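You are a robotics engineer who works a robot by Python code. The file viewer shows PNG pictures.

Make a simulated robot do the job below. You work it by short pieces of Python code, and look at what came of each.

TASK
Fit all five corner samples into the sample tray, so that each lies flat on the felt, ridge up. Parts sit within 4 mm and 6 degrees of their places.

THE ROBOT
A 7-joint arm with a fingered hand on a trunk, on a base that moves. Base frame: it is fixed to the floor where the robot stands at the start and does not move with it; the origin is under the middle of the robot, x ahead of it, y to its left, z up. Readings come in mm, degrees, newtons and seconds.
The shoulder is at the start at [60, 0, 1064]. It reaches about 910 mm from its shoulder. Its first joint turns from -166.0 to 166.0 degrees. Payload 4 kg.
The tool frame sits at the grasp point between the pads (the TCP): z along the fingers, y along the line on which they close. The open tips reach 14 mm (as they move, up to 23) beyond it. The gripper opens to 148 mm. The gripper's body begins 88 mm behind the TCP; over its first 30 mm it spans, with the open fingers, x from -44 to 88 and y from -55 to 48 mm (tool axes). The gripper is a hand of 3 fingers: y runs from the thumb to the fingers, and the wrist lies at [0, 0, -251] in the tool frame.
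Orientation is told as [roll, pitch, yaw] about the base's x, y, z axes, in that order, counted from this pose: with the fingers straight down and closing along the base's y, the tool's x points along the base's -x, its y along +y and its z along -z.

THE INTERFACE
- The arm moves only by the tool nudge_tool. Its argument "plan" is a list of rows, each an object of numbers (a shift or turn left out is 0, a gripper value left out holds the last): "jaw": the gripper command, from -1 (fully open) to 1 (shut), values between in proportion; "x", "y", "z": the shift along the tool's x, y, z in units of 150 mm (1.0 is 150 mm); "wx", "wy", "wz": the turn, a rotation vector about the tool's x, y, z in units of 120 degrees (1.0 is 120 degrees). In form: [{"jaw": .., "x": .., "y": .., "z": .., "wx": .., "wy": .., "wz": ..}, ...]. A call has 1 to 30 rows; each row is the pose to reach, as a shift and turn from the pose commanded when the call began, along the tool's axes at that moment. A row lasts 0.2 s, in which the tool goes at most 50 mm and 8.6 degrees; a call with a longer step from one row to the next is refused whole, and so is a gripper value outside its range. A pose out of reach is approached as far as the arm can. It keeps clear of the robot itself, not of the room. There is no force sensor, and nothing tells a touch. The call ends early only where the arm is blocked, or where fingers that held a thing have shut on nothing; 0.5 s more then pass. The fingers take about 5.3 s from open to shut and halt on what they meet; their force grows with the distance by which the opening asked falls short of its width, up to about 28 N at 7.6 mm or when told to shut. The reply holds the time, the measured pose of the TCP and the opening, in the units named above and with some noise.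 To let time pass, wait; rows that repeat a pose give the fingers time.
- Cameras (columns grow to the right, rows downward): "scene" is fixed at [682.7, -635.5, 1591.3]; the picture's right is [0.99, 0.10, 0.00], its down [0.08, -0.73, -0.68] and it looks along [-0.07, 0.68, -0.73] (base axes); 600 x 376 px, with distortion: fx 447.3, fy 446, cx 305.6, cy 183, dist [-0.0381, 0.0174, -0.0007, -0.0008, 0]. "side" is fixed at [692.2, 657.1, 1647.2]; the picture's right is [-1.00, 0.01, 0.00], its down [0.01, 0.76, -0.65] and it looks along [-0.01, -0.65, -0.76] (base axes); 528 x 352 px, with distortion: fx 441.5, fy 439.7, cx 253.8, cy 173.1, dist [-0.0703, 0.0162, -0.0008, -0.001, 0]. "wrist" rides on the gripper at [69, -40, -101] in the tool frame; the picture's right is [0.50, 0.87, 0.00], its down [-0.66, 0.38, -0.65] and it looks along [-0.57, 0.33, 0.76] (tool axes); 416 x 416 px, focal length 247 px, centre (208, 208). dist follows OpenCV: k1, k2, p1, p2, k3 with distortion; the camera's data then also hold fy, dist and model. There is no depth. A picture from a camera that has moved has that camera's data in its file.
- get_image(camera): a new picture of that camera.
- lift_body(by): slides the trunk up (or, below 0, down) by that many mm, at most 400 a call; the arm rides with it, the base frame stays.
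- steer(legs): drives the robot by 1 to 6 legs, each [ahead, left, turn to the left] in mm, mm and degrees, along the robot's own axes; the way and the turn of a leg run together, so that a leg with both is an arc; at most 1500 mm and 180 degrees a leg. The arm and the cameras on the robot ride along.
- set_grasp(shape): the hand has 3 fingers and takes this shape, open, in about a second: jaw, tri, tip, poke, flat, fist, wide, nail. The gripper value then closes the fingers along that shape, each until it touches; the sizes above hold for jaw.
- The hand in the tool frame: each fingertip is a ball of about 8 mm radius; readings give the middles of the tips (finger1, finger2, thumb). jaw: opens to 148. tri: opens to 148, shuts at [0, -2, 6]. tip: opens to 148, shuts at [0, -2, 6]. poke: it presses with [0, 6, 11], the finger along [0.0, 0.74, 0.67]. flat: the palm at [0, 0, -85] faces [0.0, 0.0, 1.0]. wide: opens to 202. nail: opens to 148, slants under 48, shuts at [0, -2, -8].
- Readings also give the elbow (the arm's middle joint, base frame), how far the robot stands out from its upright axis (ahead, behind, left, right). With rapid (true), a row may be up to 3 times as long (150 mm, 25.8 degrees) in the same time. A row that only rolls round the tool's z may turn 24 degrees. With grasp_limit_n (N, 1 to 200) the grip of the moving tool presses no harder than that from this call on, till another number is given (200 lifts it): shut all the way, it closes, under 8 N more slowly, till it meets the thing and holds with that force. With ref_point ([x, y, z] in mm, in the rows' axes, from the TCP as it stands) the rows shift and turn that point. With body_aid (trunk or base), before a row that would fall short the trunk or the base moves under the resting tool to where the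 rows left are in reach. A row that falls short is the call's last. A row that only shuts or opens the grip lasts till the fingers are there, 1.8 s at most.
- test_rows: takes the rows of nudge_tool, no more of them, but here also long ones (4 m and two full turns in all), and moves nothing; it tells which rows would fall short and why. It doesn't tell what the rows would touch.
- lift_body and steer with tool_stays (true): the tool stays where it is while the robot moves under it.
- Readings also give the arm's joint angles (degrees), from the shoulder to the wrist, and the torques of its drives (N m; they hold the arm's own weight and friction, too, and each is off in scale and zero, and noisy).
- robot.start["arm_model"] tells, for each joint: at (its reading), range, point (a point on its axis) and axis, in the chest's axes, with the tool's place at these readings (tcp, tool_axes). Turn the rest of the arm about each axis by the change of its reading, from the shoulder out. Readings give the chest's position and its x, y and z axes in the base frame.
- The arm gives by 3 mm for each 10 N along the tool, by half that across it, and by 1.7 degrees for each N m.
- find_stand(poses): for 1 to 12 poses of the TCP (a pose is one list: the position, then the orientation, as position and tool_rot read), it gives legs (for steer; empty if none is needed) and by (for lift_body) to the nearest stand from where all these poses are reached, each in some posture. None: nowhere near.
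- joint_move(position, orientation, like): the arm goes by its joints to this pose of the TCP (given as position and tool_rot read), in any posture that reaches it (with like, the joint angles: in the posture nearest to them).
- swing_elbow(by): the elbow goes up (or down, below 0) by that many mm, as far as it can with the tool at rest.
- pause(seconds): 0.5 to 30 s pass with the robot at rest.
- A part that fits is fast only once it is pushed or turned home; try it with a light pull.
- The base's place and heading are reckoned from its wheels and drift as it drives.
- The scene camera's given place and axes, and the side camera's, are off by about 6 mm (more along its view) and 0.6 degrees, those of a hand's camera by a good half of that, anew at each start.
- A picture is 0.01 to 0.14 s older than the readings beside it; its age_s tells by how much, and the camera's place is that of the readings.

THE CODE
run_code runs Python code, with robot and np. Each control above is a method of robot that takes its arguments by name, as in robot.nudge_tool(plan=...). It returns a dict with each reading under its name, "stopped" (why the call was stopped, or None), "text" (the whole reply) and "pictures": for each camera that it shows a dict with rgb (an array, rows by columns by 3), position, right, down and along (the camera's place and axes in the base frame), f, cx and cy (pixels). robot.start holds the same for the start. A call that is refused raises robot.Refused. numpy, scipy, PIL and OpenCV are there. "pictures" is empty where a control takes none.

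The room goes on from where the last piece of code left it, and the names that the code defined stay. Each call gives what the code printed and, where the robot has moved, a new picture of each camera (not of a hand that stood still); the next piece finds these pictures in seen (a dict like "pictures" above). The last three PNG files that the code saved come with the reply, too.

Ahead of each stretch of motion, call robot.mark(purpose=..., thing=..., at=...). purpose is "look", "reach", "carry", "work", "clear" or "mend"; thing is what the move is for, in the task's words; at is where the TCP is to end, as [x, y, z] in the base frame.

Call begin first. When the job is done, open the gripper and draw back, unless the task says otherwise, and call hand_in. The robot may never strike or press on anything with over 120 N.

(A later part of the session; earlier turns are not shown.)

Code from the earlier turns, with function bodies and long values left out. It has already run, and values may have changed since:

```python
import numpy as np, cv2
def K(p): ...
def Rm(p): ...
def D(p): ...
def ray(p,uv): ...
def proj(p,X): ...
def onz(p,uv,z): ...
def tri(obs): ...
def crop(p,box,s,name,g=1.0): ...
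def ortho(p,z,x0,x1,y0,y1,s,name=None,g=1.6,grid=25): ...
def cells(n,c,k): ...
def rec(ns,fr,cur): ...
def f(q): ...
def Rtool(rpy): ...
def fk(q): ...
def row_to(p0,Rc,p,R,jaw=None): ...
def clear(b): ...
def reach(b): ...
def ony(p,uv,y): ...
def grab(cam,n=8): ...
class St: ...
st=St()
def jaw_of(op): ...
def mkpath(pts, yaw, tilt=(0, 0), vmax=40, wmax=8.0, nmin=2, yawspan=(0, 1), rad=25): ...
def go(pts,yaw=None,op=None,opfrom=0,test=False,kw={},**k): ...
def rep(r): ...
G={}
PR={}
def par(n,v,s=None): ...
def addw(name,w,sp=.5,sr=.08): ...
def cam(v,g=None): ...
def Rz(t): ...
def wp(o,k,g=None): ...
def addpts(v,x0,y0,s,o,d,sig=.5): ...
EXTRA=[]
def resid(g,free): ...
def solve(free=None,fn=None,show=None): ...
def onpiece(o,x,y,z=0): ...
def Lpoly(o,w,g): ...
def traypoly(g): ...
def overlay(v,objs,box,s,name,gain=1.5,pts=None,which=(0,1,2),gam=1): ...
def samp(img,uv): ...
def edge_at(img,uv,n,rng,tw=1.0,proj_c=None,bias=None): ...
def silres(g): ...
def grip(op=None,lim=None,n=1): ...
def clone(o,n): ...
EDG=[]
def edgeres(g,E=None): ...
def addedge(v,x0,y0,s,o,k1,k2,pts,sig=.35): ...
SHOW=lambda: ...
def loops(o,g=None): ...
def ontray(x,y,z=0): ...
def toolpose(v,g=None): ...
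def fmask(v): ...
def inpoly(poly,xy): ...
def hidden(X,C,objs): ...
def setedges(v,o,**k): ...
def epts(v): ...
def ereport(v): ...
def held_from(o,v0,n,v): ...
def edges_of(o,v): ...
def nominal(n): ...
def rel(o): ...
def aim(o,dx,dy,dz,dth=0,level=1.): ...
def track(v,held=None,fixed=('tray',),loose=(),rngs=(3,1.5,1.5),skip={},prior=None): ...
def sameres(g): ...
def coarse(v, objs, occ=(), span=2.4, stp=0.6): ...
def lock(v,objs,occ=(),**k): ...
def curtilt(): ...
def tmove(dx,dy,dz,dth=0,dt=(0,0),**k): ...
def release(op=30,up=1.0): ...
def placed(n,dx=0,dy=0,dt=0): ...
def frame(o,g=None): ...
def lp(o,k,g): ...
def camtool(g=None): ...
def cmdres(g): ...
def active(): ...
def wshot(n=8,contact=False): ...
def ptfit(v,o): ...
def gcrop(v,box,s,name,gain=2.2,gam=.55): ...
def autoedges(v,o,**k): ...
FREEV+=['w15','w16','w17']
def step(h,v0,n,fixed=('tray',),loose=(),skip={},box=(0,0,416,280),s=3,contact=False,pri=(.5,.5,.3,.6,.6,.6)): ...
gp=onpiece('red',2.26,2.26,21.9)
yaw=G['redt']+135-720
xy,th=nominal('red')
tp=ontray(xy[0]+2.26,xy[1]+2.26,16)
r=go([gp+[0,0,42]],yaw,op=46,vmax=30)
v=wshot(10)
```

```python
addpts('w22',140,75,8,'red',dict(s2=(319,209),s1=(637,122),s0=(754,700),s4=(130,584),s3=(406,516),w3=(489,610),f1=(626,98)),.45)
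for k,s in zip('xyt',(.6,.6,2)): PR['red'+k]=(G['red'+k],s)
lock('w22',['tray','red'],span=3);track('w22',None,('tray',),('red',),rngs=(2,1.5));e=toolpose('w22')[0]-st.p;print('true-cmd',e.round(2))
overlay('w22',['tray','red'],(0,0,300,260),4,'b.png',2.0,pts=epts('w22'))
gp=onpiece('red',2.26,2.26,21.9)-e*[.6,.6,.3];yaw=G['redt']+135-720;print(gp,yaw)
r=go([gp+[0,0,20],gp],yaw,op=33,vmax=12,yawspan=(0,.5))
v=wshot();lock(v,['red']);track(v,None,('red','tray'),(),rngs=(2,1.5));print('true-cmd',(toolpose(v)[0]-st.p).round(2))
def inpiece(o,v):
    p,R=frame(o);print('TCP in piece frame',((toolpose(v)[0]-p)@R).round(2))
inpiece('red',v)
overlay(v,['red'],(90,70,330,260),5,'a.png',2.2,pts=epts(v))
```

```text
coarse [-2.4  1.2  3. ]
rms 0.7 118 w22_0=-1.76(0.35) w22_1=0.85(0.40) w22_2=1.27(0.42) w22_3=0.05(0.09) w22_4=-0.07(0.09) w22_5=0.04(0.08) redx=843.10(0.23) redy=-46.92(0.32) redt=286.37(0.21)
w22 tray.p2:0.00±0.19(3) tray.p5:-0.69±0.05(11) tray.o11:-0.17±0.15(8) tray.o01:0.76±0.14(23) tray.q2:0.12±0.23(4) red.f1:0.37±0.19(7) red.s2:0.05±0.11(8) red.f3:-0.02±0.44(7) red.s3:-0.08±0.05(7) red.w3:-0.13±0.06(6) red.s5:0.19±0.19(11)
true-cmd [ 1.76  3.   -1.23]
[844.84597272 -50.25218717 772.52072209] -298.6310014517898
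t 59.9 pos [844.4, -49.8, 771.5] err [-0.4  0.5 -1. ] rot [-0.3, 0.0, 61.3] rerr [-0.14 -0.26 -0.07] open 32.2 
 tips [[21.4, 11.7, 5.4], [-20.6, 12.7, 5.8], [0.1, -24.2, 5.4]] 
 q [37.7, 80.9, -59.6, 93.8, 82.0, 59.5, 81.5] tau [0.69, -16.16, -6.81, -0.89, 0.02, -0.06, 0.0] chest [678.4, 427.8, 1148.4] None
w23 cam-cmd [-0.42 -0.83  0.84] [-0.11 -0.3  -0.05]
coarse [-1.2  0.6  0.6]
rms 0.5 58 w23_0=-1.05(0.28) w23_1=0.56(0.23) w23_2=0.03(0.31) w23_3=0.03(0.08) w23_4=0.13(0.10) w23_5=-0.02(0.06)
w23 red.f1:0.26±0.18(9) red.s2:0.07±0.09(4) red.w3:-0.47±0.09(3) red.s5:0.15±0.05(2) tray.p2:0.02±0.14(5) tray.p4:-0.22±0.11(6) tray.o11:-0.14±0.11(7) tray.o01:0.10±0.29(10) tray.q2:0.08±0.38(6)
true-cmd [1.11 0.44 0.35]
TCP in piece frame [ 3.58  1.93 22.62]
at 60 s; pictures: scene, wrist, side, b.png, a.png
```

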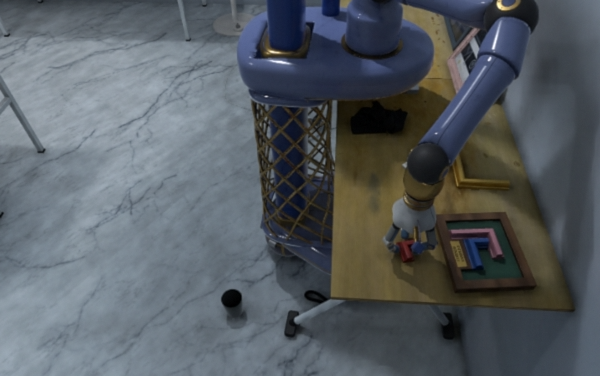

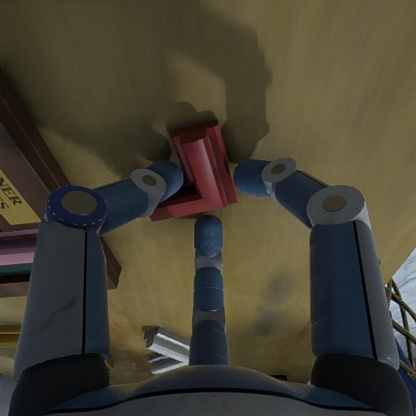

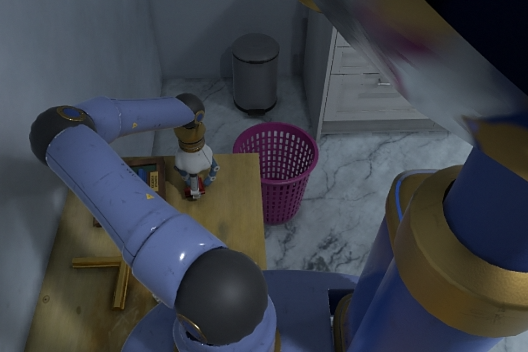

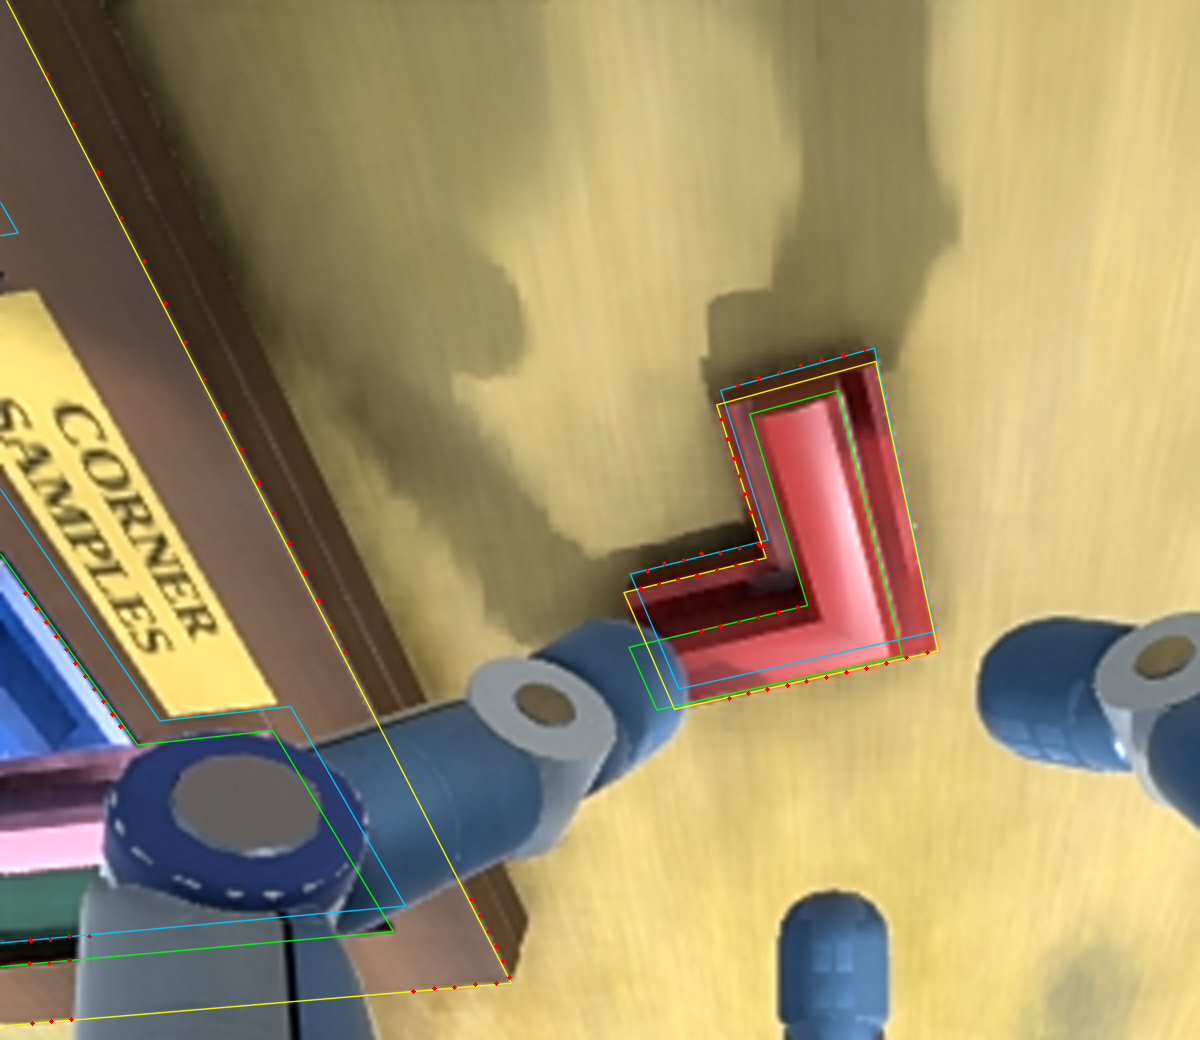

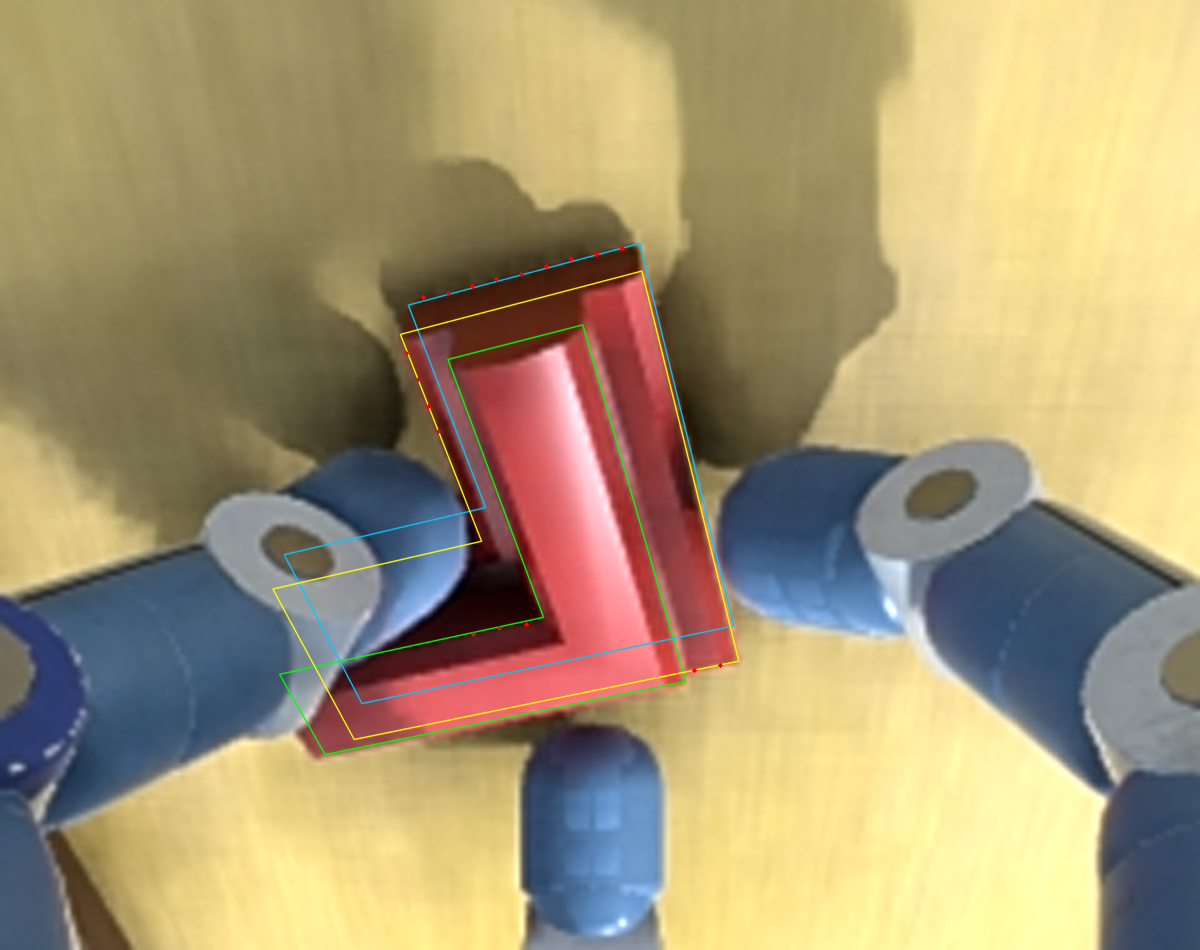

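```python
r=grip(lim=5,n=2)
v=wshot();overlay(v,['red'],(90,70,330,260),5,'a.png',2.2)
```

```text
t 61.2 pos [844.4, -49.8, 771.9] err [-0.4  0.5 -0.6] rot [-0.3, -0.1, 61.3] rerr [-0.06 -0.31 -0.07] open 17.6 
 tips [[15.8, 10.2, 5.9], [-16.2, 9.5, 7.3], [-0.1, -16.8, 6.3]] 
 q [37.8, 80.8, -59.6, 93.9, 82.0, 59.5, 81.5] tau [0.76, -16.34, -6.5, -0.78, -0.07, 0.04, -0.06] chest [678.4, 427.8, 1148.4] None
w24 cam-cmd [-0.44 -0.81  1.16] [-0.1  -0.34 -0.05]
at 61 s; pictures: scene, wrist, side, a.png
```

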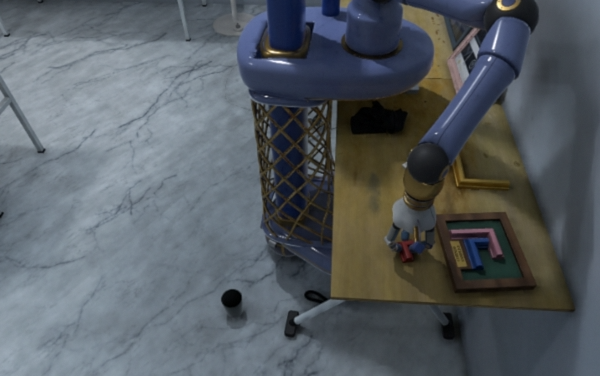

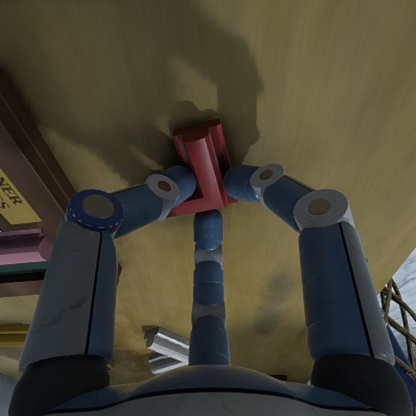

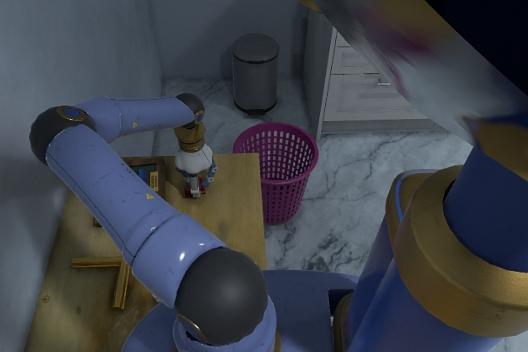

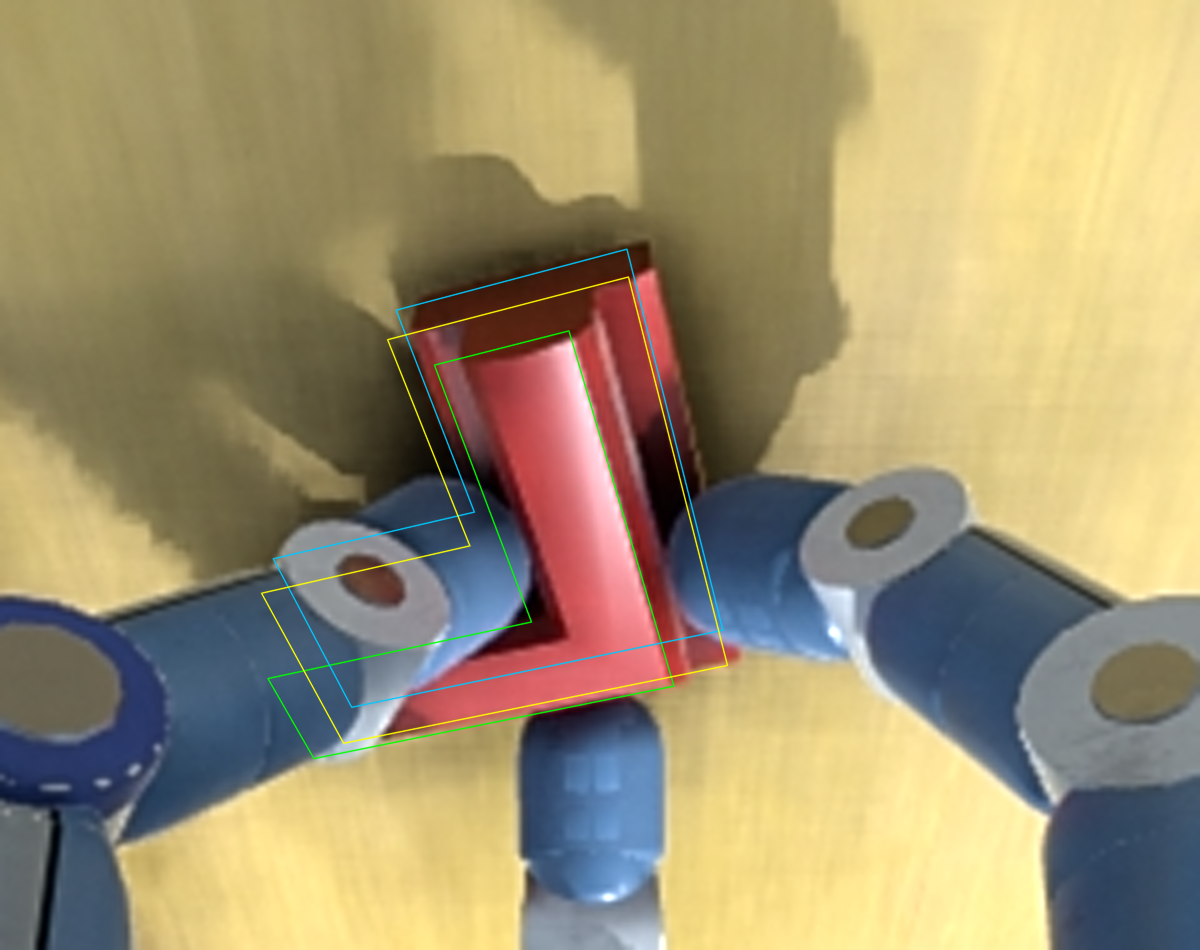

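```python
xy,th=nominal('red');tp=ontray(xy[0]+3,xy[1]+2.2,16)
robot.mark(purpose="carry",thing="red corner sample",at=tp.round().tolist())
r=go([st.p+[0,0,30]],vmax=10)
v=wshot();held_from('red','w23','red_H0',v);track(v,'red_H0',('tray',),rngs=(3,1.5));inpiece('red_H0',v)
overlay(v,['red_H0'],(90,70,330,260),5,'a.png',2.2,pts=epts(v))
```

```text
t 62.8 pos [844.2, -50.4, 800.1] err [-0.6 -0.1 -2.4] rot [-0.3, 0.0, 61.3] rerr [-0.14 -0.26 -0.07] open 17.4 
 tips [[15.8, 10.2, 5.9], [-16.2, 9.5, 7.3], [-0.1, -16.8, 6.3]] 
 q [36.4, 78.9, -62.5, 95.4, 80.6, 62.1, 81.7] tau [0.62, -16.45, -7.2, -1.17, -0.05, 0.09, 0.02] chest [680.3, 428.3, 1149.2] None
w25 cam-cmd [ 0.39 -0.74 -1.79] [-0.06 -0.31 -0.04]
rms 0.62 79 w25_0=-1.13(0.36) w25_1=-0.29(0.38) w25_2=0.85(0.54) w25_3=-0.05(0.09) w25_4=-0.17(0.10) w25_5=0.10(0.10) red_H0x=841.72(0.83) red_H0y=-48.41(1.24) red_H0z=778.68(1.92) red_H0t=-73.52(1.26) red_H0a=-1.36(3.18) red_H0b=-0.63(3.47)
w25 tray.p2:-0.05±0.10(8) tray.p4:-0.26±0.17(5) tray.p5:-0.75±0.04(9) tray.o11:-0.18±0.12(8) tray.o01:0.60±0.18(14) tray.q2:-0.04±0.13(9) red_H0.f1:0.00±0.05(9) red_H0.s2:-0.00±0.16(5)
TCP in piece frame [ 3.06  2.61 21.91]
at 63 s; pictures: scene, wrist, side, a.png
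```

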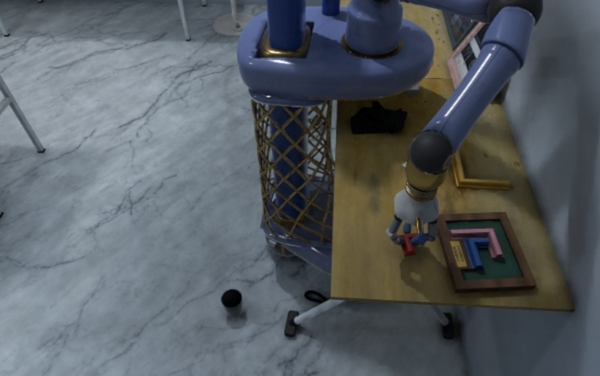

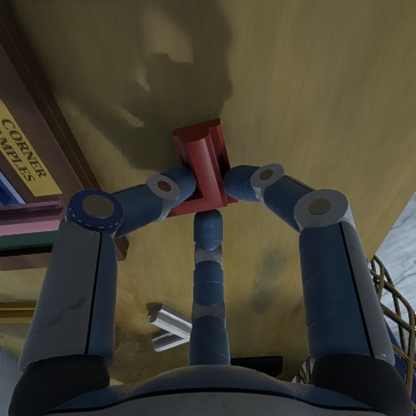

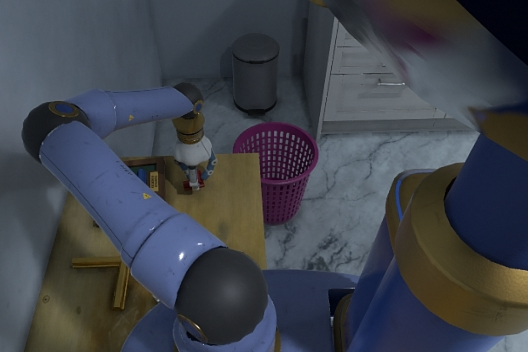

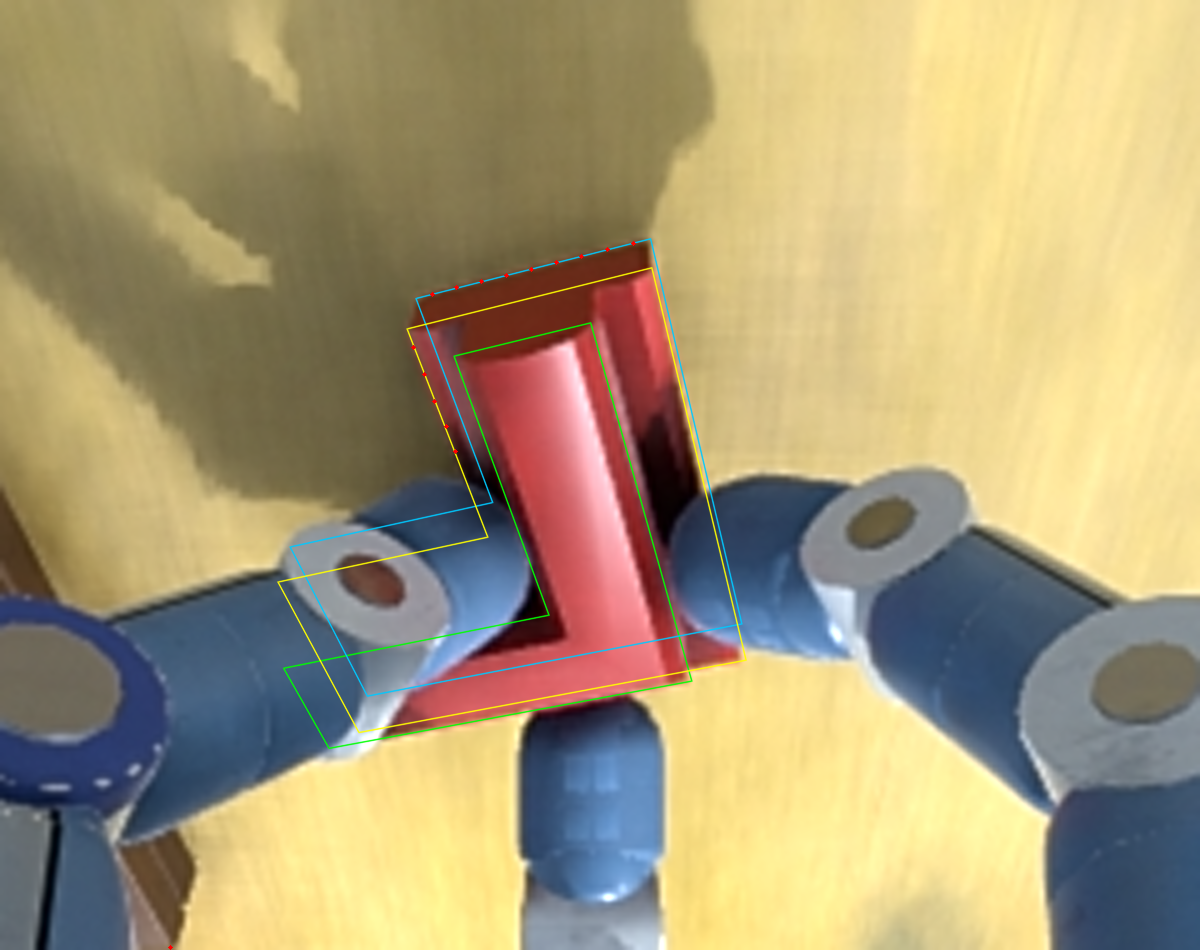

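```python
tp=ontray(xy[0]+3-1.5,xy[1]+2.5-4.5,27.5);yaw=G['tth']+135-360
pts=[st.p+[30,-8,20],tp+[0,0,26],tp]
if go(pts,yaw,test=True):
    r=go(pts,yaw,vmax=22,yawspan=(0,.88),rad=15);print(r['elbow'])
    FX=('tray','pink_T2','blue_T')
    v=wshot(14);held_from('red_H0','w25','red_H',v);lock(v,FX,['red_H'],span=3);held_from('red_H0','w25','red_H',v)
    track(v,'red_H',FX,rngs=(2.5,1.5));rel('red_H')
    overlay(v,list(FX)+['red_H'],(0,0,416,300),3,'a.png',2.2,pts=epts(v),which=(0,2));gcrop(v,(150,105,260,225),9,'b.png',2.2,.7)
```

```text
13 every row is in reach
fingertips at the last pose, as now bent (base frame): [[1059.0, -119.0, 791.0], [1034.0, -99.0, 790.0], [1062.0, -88.0, 791.0]]
t 66.0 pos [1052.5, -102.3, 797.4] err [ 0.2 -0.7  0.6] rot [-0.1, 0.0, 144.1] rerr [ 0.08 -0.06  0.05] open 17.4 
 tips [[15.8, 10.2, 5.9], [-16.2, 9.5, 7.3], [-0.1, -16.8, 6.3]] 
 q [37.4, 85.5, -57.5, 52.7, 65.3, 67.9, 41.9] tau [-0.03, -21.08, -4.73, -2.45, 0.08, -0.01, -0.09] chest [678.9, 427.8, 1147.8] None
[986.9, 199.7, 1158.1]
w26 cam-cmd [ 0.95  0.13 -0.08] [0.18 0.07 0.04]
coarse [ 0.   0.  -0.6]
rms 0.57 249 w26_0=-0.57(0.25) w26_1=0.11(0.29) w26_2=-0.60(0.18) w26_3=-0.04(0.08) w26_4=-0.15(0.07) w26_5=-0.10(0.05) red_Hx=1050.40(1.16) red_Hy=-104.70(0.87) red_Hz=775.64(1.92) red_Ht=8.38(1.26) red_Ha=-0.24(3.19) red_Hb=0.55(3.53)
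w26 tray.p0:0.15±0.14(16) tray.p1:0.15±0.14(33) tray.p2:0.08±0.08(11) tray.p4:-0.78±0.05(3) tray.p7:0.44±0.05(4) tray.o00:0.33±0.28(28) tray.o10:-0.54±0.42(27) tray.o11:0.04±0.15(10) tray.o01:0.23±0.32(24) tray.q2:0.13±0.05(11) tray.q7:0.37±0.13(4) pink_T2.s0:0.33±0.05(2) pink_T2.s2:-0.24±0.04(4) pink_T2.w2:-0.12±0.00(3) pink_T2.f5:-0.50±0.05(4) pink_T2.s5:-0.22±0.04(4) pink_T2.w5:-0.55±0.10(2) blue_T.f2:0.56±0.23(10) blue_T.s2:1.04±0.08(10) blue_T.w2:0.78±0.09(11) blue_T.w3:-0.01±0.10(2) red_H.f1:-0.00±0.11(9) red_H.s2:0.01±0.18(5)
red_H rot [-0.24  0.56 -0.67] corner [-0.9  -4.8  14.02] endA [-0.9  -5.25 13.65] endB [-0.45 -4.8  13.86]
at 66 s; pictures: scene, wrist, side, a.png, b.png
```

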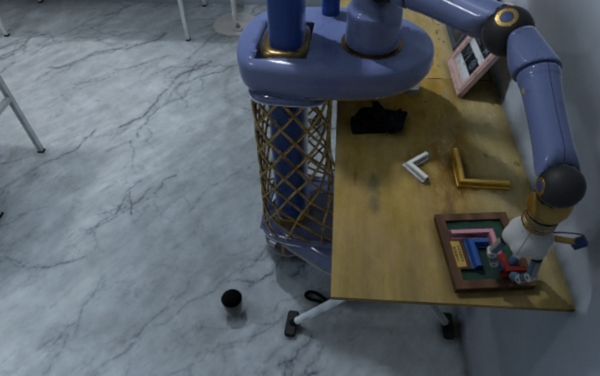

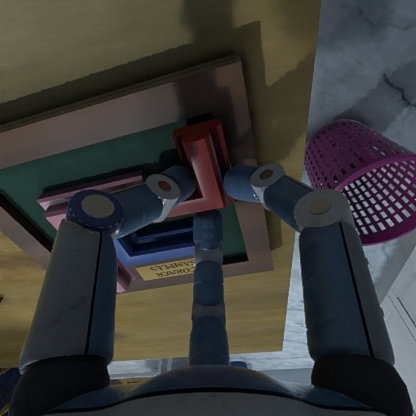

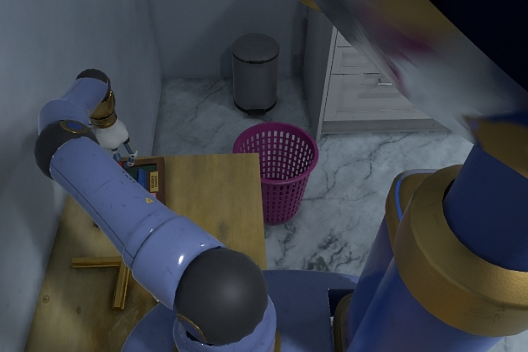

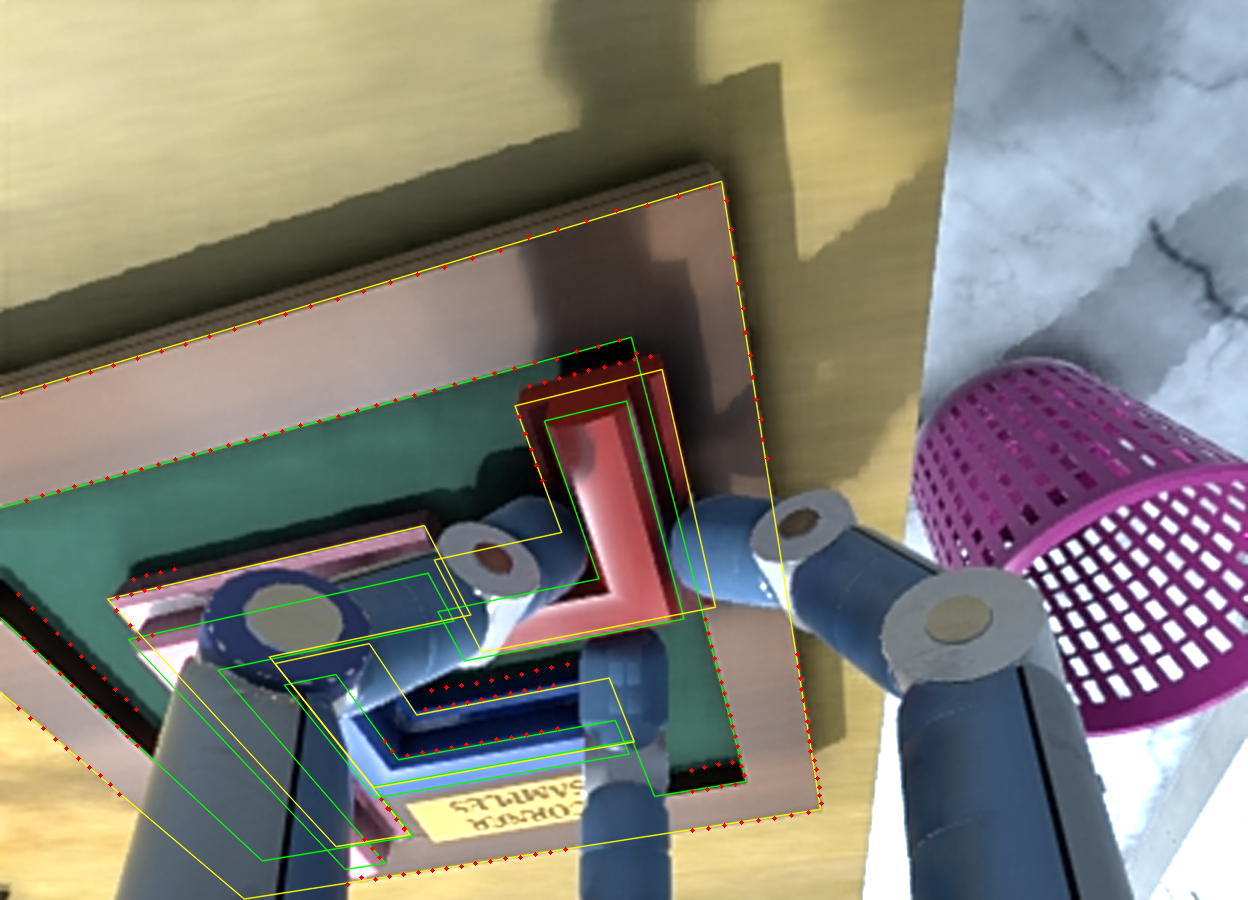

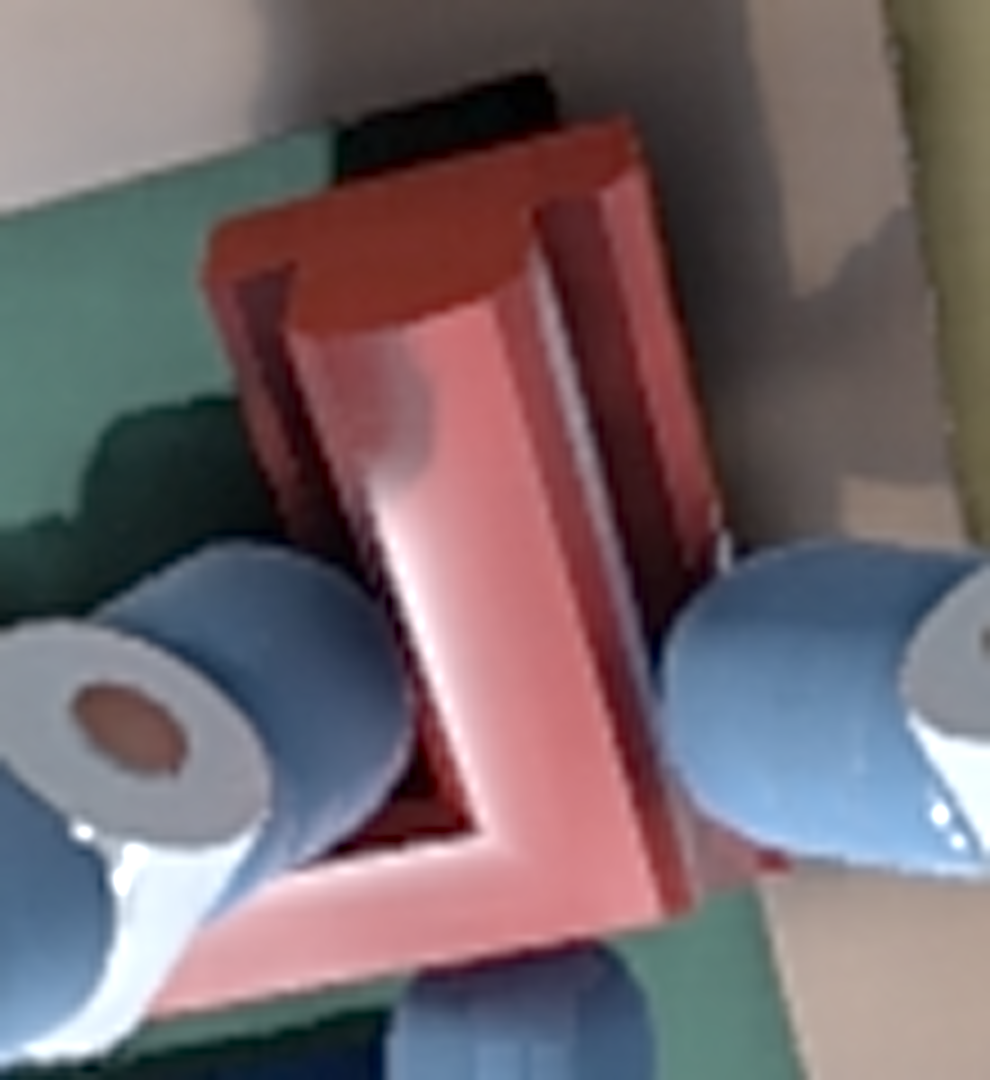

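```python
addpts('w26',150,105,9,'red_H',dict(f2=(212,224),s2=(199,278),v2=(297,261),w2=(287,329),v1=(531,209),w1=(526,277),s1=(640,163),f1=(632,114),w0=(694,912),s0=(791,869),w3=(438,790)),.4)
EDG[:]=[e for e in EDG if e[0] not in('w18','w19','w20','w25') and not(e[0] in('w21','w22','w26') and ((e[1]=='tray' and e[2] in('p4','p5')) or (e[2]=='s2' and e[1] in('blue_T','pink_T2') and e[0]=='w21')))]
for k in 'xyt': PR['pink_T2'+k]=(G['pink_T2'+k],2)
FREEV+=['w21','w26']
solve(active(),show=[n for n in SHOW() if '_H' not in n or 'red' in n]);ereport('w26');ereport('w21');rel('pink_T');rel('pink_T2');rel('blue_T');rel('red_H');print((toolpose('w26')[0]-st.p).round(2));inpiece('red_H','w26')
overlay('w26',list(FX)+['red_H'],(20,95,270,290),5,'a.png',2.2,pts=epts('w26'),gam=.7)
sc3=grab('scene',12);crop(sc3,(470,225,550,300),13,'b.png',2.4)
```

```text
rms 0.46 3132 c=25.96(0.05) wb=25.19(0.06) wr=10.88(0.39) hb=7.13(0.08) ht=18.25(0.29) zt=750.10(0.38) tx=962.42(0.21) ty=-127.51(0.22) tth=9.01(0.07) W=130.18(0.19) H=156.12(0.22) rim=19.34(0.05) zr=769.22(0.34) dep=7.73(0.08) bx=25.92(0.09) by0=26.92(0.09) by1=103.59(0.17) goldx=993.50(0.49) goldy=162.79(0.44) goldt=3.42(0.26) pinkx=737.48(0.32) pinky=-9.86(0.32) pinkt=272.84(0.13) whitex=863.50(0.53) whitey=210.15(0.66) whitet=-49.14(0.57) bluex=702.26(0.39) bluey=180.30(0.38) bluet=293.05(0.18) redx=842.53(0.26) redy=-47.18(0.28) redt=286.36(0.20) wm0=0.05(0.26) wm1=-4.07(0.28) wm2=-5.11(0.32) wm3=0.11(0.05) wm4=-0.27(0.06) wm5=-0.21(0.05) rv=8.40(0.09) ww=13.31(0.08) hw=16.02(0.10) pink_1x=732.98(0.38) pink_1y=-10.71(0.37) pink_1t=276.18(0.13) pink_Tx=91.47(0.19) pink_Ty=115.85(0.19) pink_Tt=179.58(0.13) pz=0.68(0.17) hv=8.18(0.14) cb0=-0.80(0.22) cb1=-0.09(0.21) cb2=-0.51(0.23) blue_Tx=38.80(0.21) blue_Ty=91.02(0.19) blue_Tt=269.63(0.24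) pink_T2x=91.57(0.19) pink_T2y=116.13(0.24) pink_T2t=179.80(0.16) red_Hx=1049.97(0.37) red_Hy=-104.83(0.29) red_Hz=774.21(0.55) red_Ht=7.93(0.23) red_Ha=-1.09(0.57) red_Hb=-1.52(0.42)
w26 tray.p0:0.05±0.14(16) tray.p1:0.24±0.14(33) tray.p2:0.03±0.08(11) tray.p7:0.25±0.05(4) tray.o00:0.20±0.28(28) tray.o10:-0.41±0.43(27) tray.o11:0.02±0.16(10) tray.o01:0.09±0.30(24) tray.q2:0.09±0.05(11) tray.q7:0.18±0.13(4) pink_T2.s0:0.19±0.04(2) pink_T2.s2:-0.37±0.04(4) pink_T2.w2:-0.20±0.01(3) pink_T2.f5:-0.37±0.05(4) pink_T2.s5:-0.09±0.04(4) pink_T2.w5:-0.37±0.09(2) blue_T.f2:0.13±0.23(10) blue_T.s2:0.61±0.07(10) blue_T.w2:0.41±0.06(11) blue_T.w3:0.04±0.11(2) red_H.f1:0.20±0.24(9) red_H.s2:-0.04±0.20(5)
w21 tray.p0:-0.09±0.21(24) tray.p1:0.14±0.11(31) tray.p2:-0.08±0.05(12) tray.p6:0.02±0.11(7) tray.p7:-0.02±0.04(9) tray.o00:-0.01±0.31(15) tray.o10:-0.03±0.22(28) tray.o11:0.02±0.16(22) tray.o01:-0.07±0.26(20) tray.q2:-0.00±0.10(10) tray.q7:-0.43±0.15(2) pink_T2.w2:0.10±0.05(5) pink_T2.f4:0.13±0.15(9) pink_T2.s5:0.24±0.04(19) blue_T.s0:0.51±0.11(20) blue_T.f1:-0.10±0.11(6) blue_T.f2:-0.21±0.08(15) blue_T.f3:-0.17±0.16(7) blue_T.s3:0.22±0.08(7) blue_T.w3:0.11±0.08(3)
pink_T rot [ 0.    0.   -0.42] corner [ 0.43 -1.14  0.68] endA [ 0.43 -0.48  0.68] endB [-0.05 -1.14  0.68]
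pink_T2 rot [ 0.   0.  -0.2] corner [ 0.52 -0.87  0.68] endA [ 0.52 -0.54  0.68] endB [ 0.29 -0.87  0.68]
blue_T rot [ 0.    0.   -0.37] corner [-0.33 -0.02  0.68] endA [-0.75 -0.02  0.68] endB [-0.33 -0.27  0.68]
red_H rot [-1.1  -1.5  -1.08] corner [-1.03 -4.47 12.71] endA [-1.05 -5.19 13.73] endB [-0.29 -4.49 11.98]
[ 0.37 -0.25  0.31]
TCP in piece frame [ 3.72  2.18 22.9 ]
at 66 s; pictures: a.png, b.png
```

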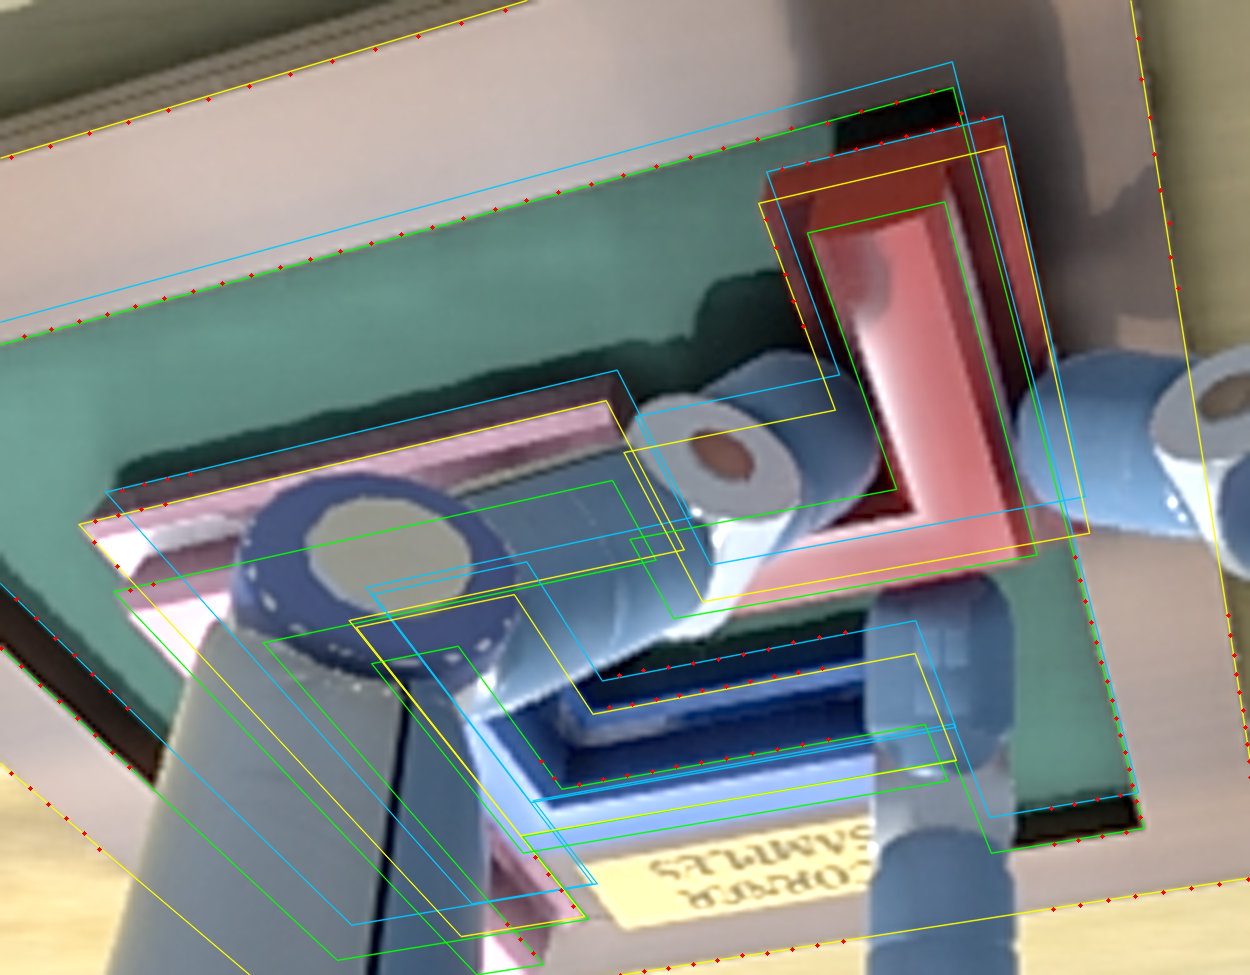

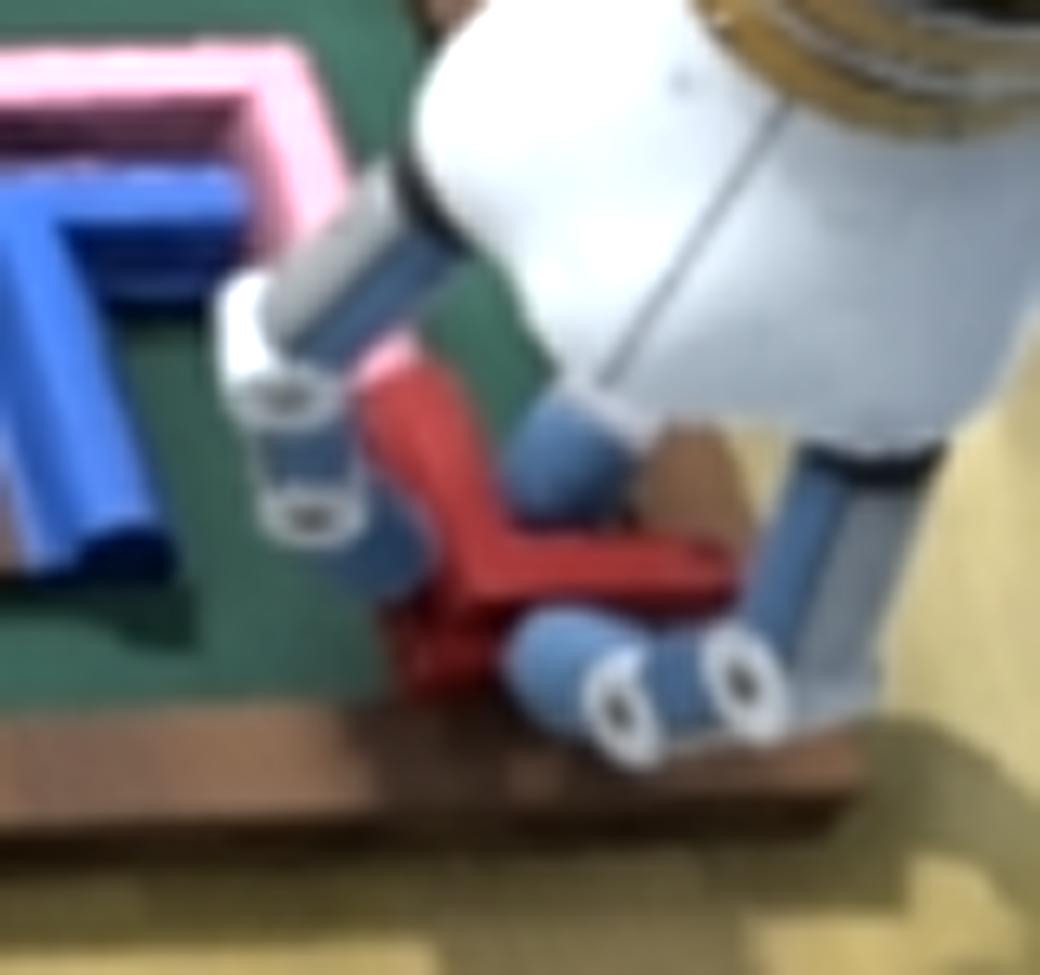

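```python
par('e',1.,1.)
def gridres(g):
    c,e=g['c'],g['e'];return np.array([g['W']-5*c-e,g['H']-6*c-e,g['by0']-c-e,g['H']-g['by1']-2*c-e,g['bx']-c])/.06
EXTRA[:]=[silres,edgeres,sameres,cmdres,gridres]
solve(active(),show=['c','e','wb','W','H','bx','by0','by1','pz','dep','zr','zt','hb','hv','hw','ww','tx','ty','tth']);rel('pink_T');rel('pink_T2');rel('blue_T');rel('red_H');inpiece('red_H','w26')
SK={'tray':('p4','p5','o00','o10'),'blue_T':('s0',)}
pn,yaw,tl=aim('red_H',-1.3,-.6,10.0,level=.7);print(pn-st.p,yaw,tl)
r=go([pn],yaw,tilt=tl,vmax=2.5)
v=step('red_H','w26','red_H2',FX,skip=SK,box=(20,95,270,290),s=5);gcrop(v,(120,105,270,235),8,'b.png',2.2,.7);
```

```text
rms 0.46 3138 c=25.88(0.04) e=0.86(0.08) wb=25.17(0.06) W=130.23(0.18) H=156.12(0.21) bx=25.91(0.06) by0=26.81(0.08) by1=103.52(0.15) pz=0.77(0.16) dep=7.74(0.08) zr=769.17(0.34) zt=750.32(0.36) hb=7.13(0.08) hv=8.16(0.14) hw=16.00(0.10) ww=13.28(0.07) tx=962.43(0.21) ty=-127.46(0.22) tth=9.01(0.07)
pink_T rot [ 0.    0.   -0.46] corner [ 0.51 -1.19  0.77] endA [ 0.51 -0.46  0.77] endB [-0.02 -1.19  0.77]
pink_T2 rot [ 0.    0.   -0.28] corner [ 0.65 -0.94  0.77] endA [ 0.65 -0.5   0.77] endB [ 0.34 -0.94  0.77]
blue_T rot [ 0.    0.   -0.28] corner [-0.42 -0.12  0.77] endA [-0.73 -0.12  0.77] endB [-0.42 -0.31  0.77]
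red_H rot [-1.11 -1.47 -1.07] corner [-0.77 -4.71 12.95] endA [-0.79 -5.43 13.94] endB [-0.04 -4.73 12.21]
TCP in piece frame [ 3.57  2.2  22.73]
[-0.77887711  3.78607377 -2.97095747] -214.8720444316284 (np.float64(0.5983069148179573), np.float64(1.1407965867050673))
t 67.2 pos [1051.5, -98.7, 793.9] err [-0.  -0.9  0. ] rot [-0.1, -1.0, 144.9] rerr [ 0.05 -0.38 -0.23] open 17.4 
 tips [[15.8, 10.2, 5.9], [-16.2, 9.5, 7.3], [-0.1, -16.8, 6.3]] 
 q [37.3, 86.0, -57.5, 51.9, 64.6, 68.7, 42.0] tau [0.27, -20.9, -5.13, -2.2, 0.0, -0.03, -0.07] chest [678.9, 427.9, 1147.8] None
w27 cam-cmd [ 1.18 -1.71 -0.15] [ 0.24 -0.25 -0.22]
coarse [-0.6  0.  -0.6]
if unmoved in the grip:
red_H2 rot [-0.24 -0.77 -0.34] corner [-1.15 -0.67  9.83] endA [-1.15 -0.9  10.35] endB [-0.91 -0.67  9.67]
rms 0.42 193 w27_0=-0.38(0.31) w27_1=0.01(0.29) w27_2=-0.28(0.23) w27_3=-0.01(0.08) w27_4=0.01(0.08) w27_5=-0.10(0.06) red_H2x=1049.24(0.24) red_H2y=-100.87(0.29) red_H2z=771.26(0.29) red_H2t=8.76(0.45) red_H2a=-0.15(0.58) red_H2b=-0.71(0.57)
w27 tray.p0:0.12±0.16(15) tray.p1:-0.04±0.15(34) tray.p2:-0.02±0.08(11) tray.p7:0.32±0.07(5) tray.o11:0.04±0.20(10) tray.o01:0.05±0.32(25) tray.q2:0.03±0.07(11) tray.q7:-0.18±0.62(5) pink_T2.s0:0.25±0.15(2) pink_T2.s2:-0.03±0.65(4) pink_T2.w2:-0.25±0.09(4) pink_T2.f5:-0.50±0.08(3) pink_T2.s5:-0.20±0.07(4) pink_T2.w5:-0.60±0.00(2) blue_T.f2:-0.03±0.25(7) blue_T.s2:0.57±0.06(10) blue_T.w2:0.31±0.08(10) blue_T.s3:0.35±0.05(2) blue_T.w3:0.03±0.09(3) red_H2.f1:0.00±0.15(9) red_H2.s2:0.00±0.19(5)
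red_H2 rot [-0.15 -0.71 -0.25] corner [-1.09 -0.7   9.82] endA [-1.09 -0.86 10.3 ] endB [-0.92 -0.7   9.72]
true-cmd [ 0.51 -0.28  0.19]
at 67 s; pictures: scene, wrist, side, a.png, b.png
```

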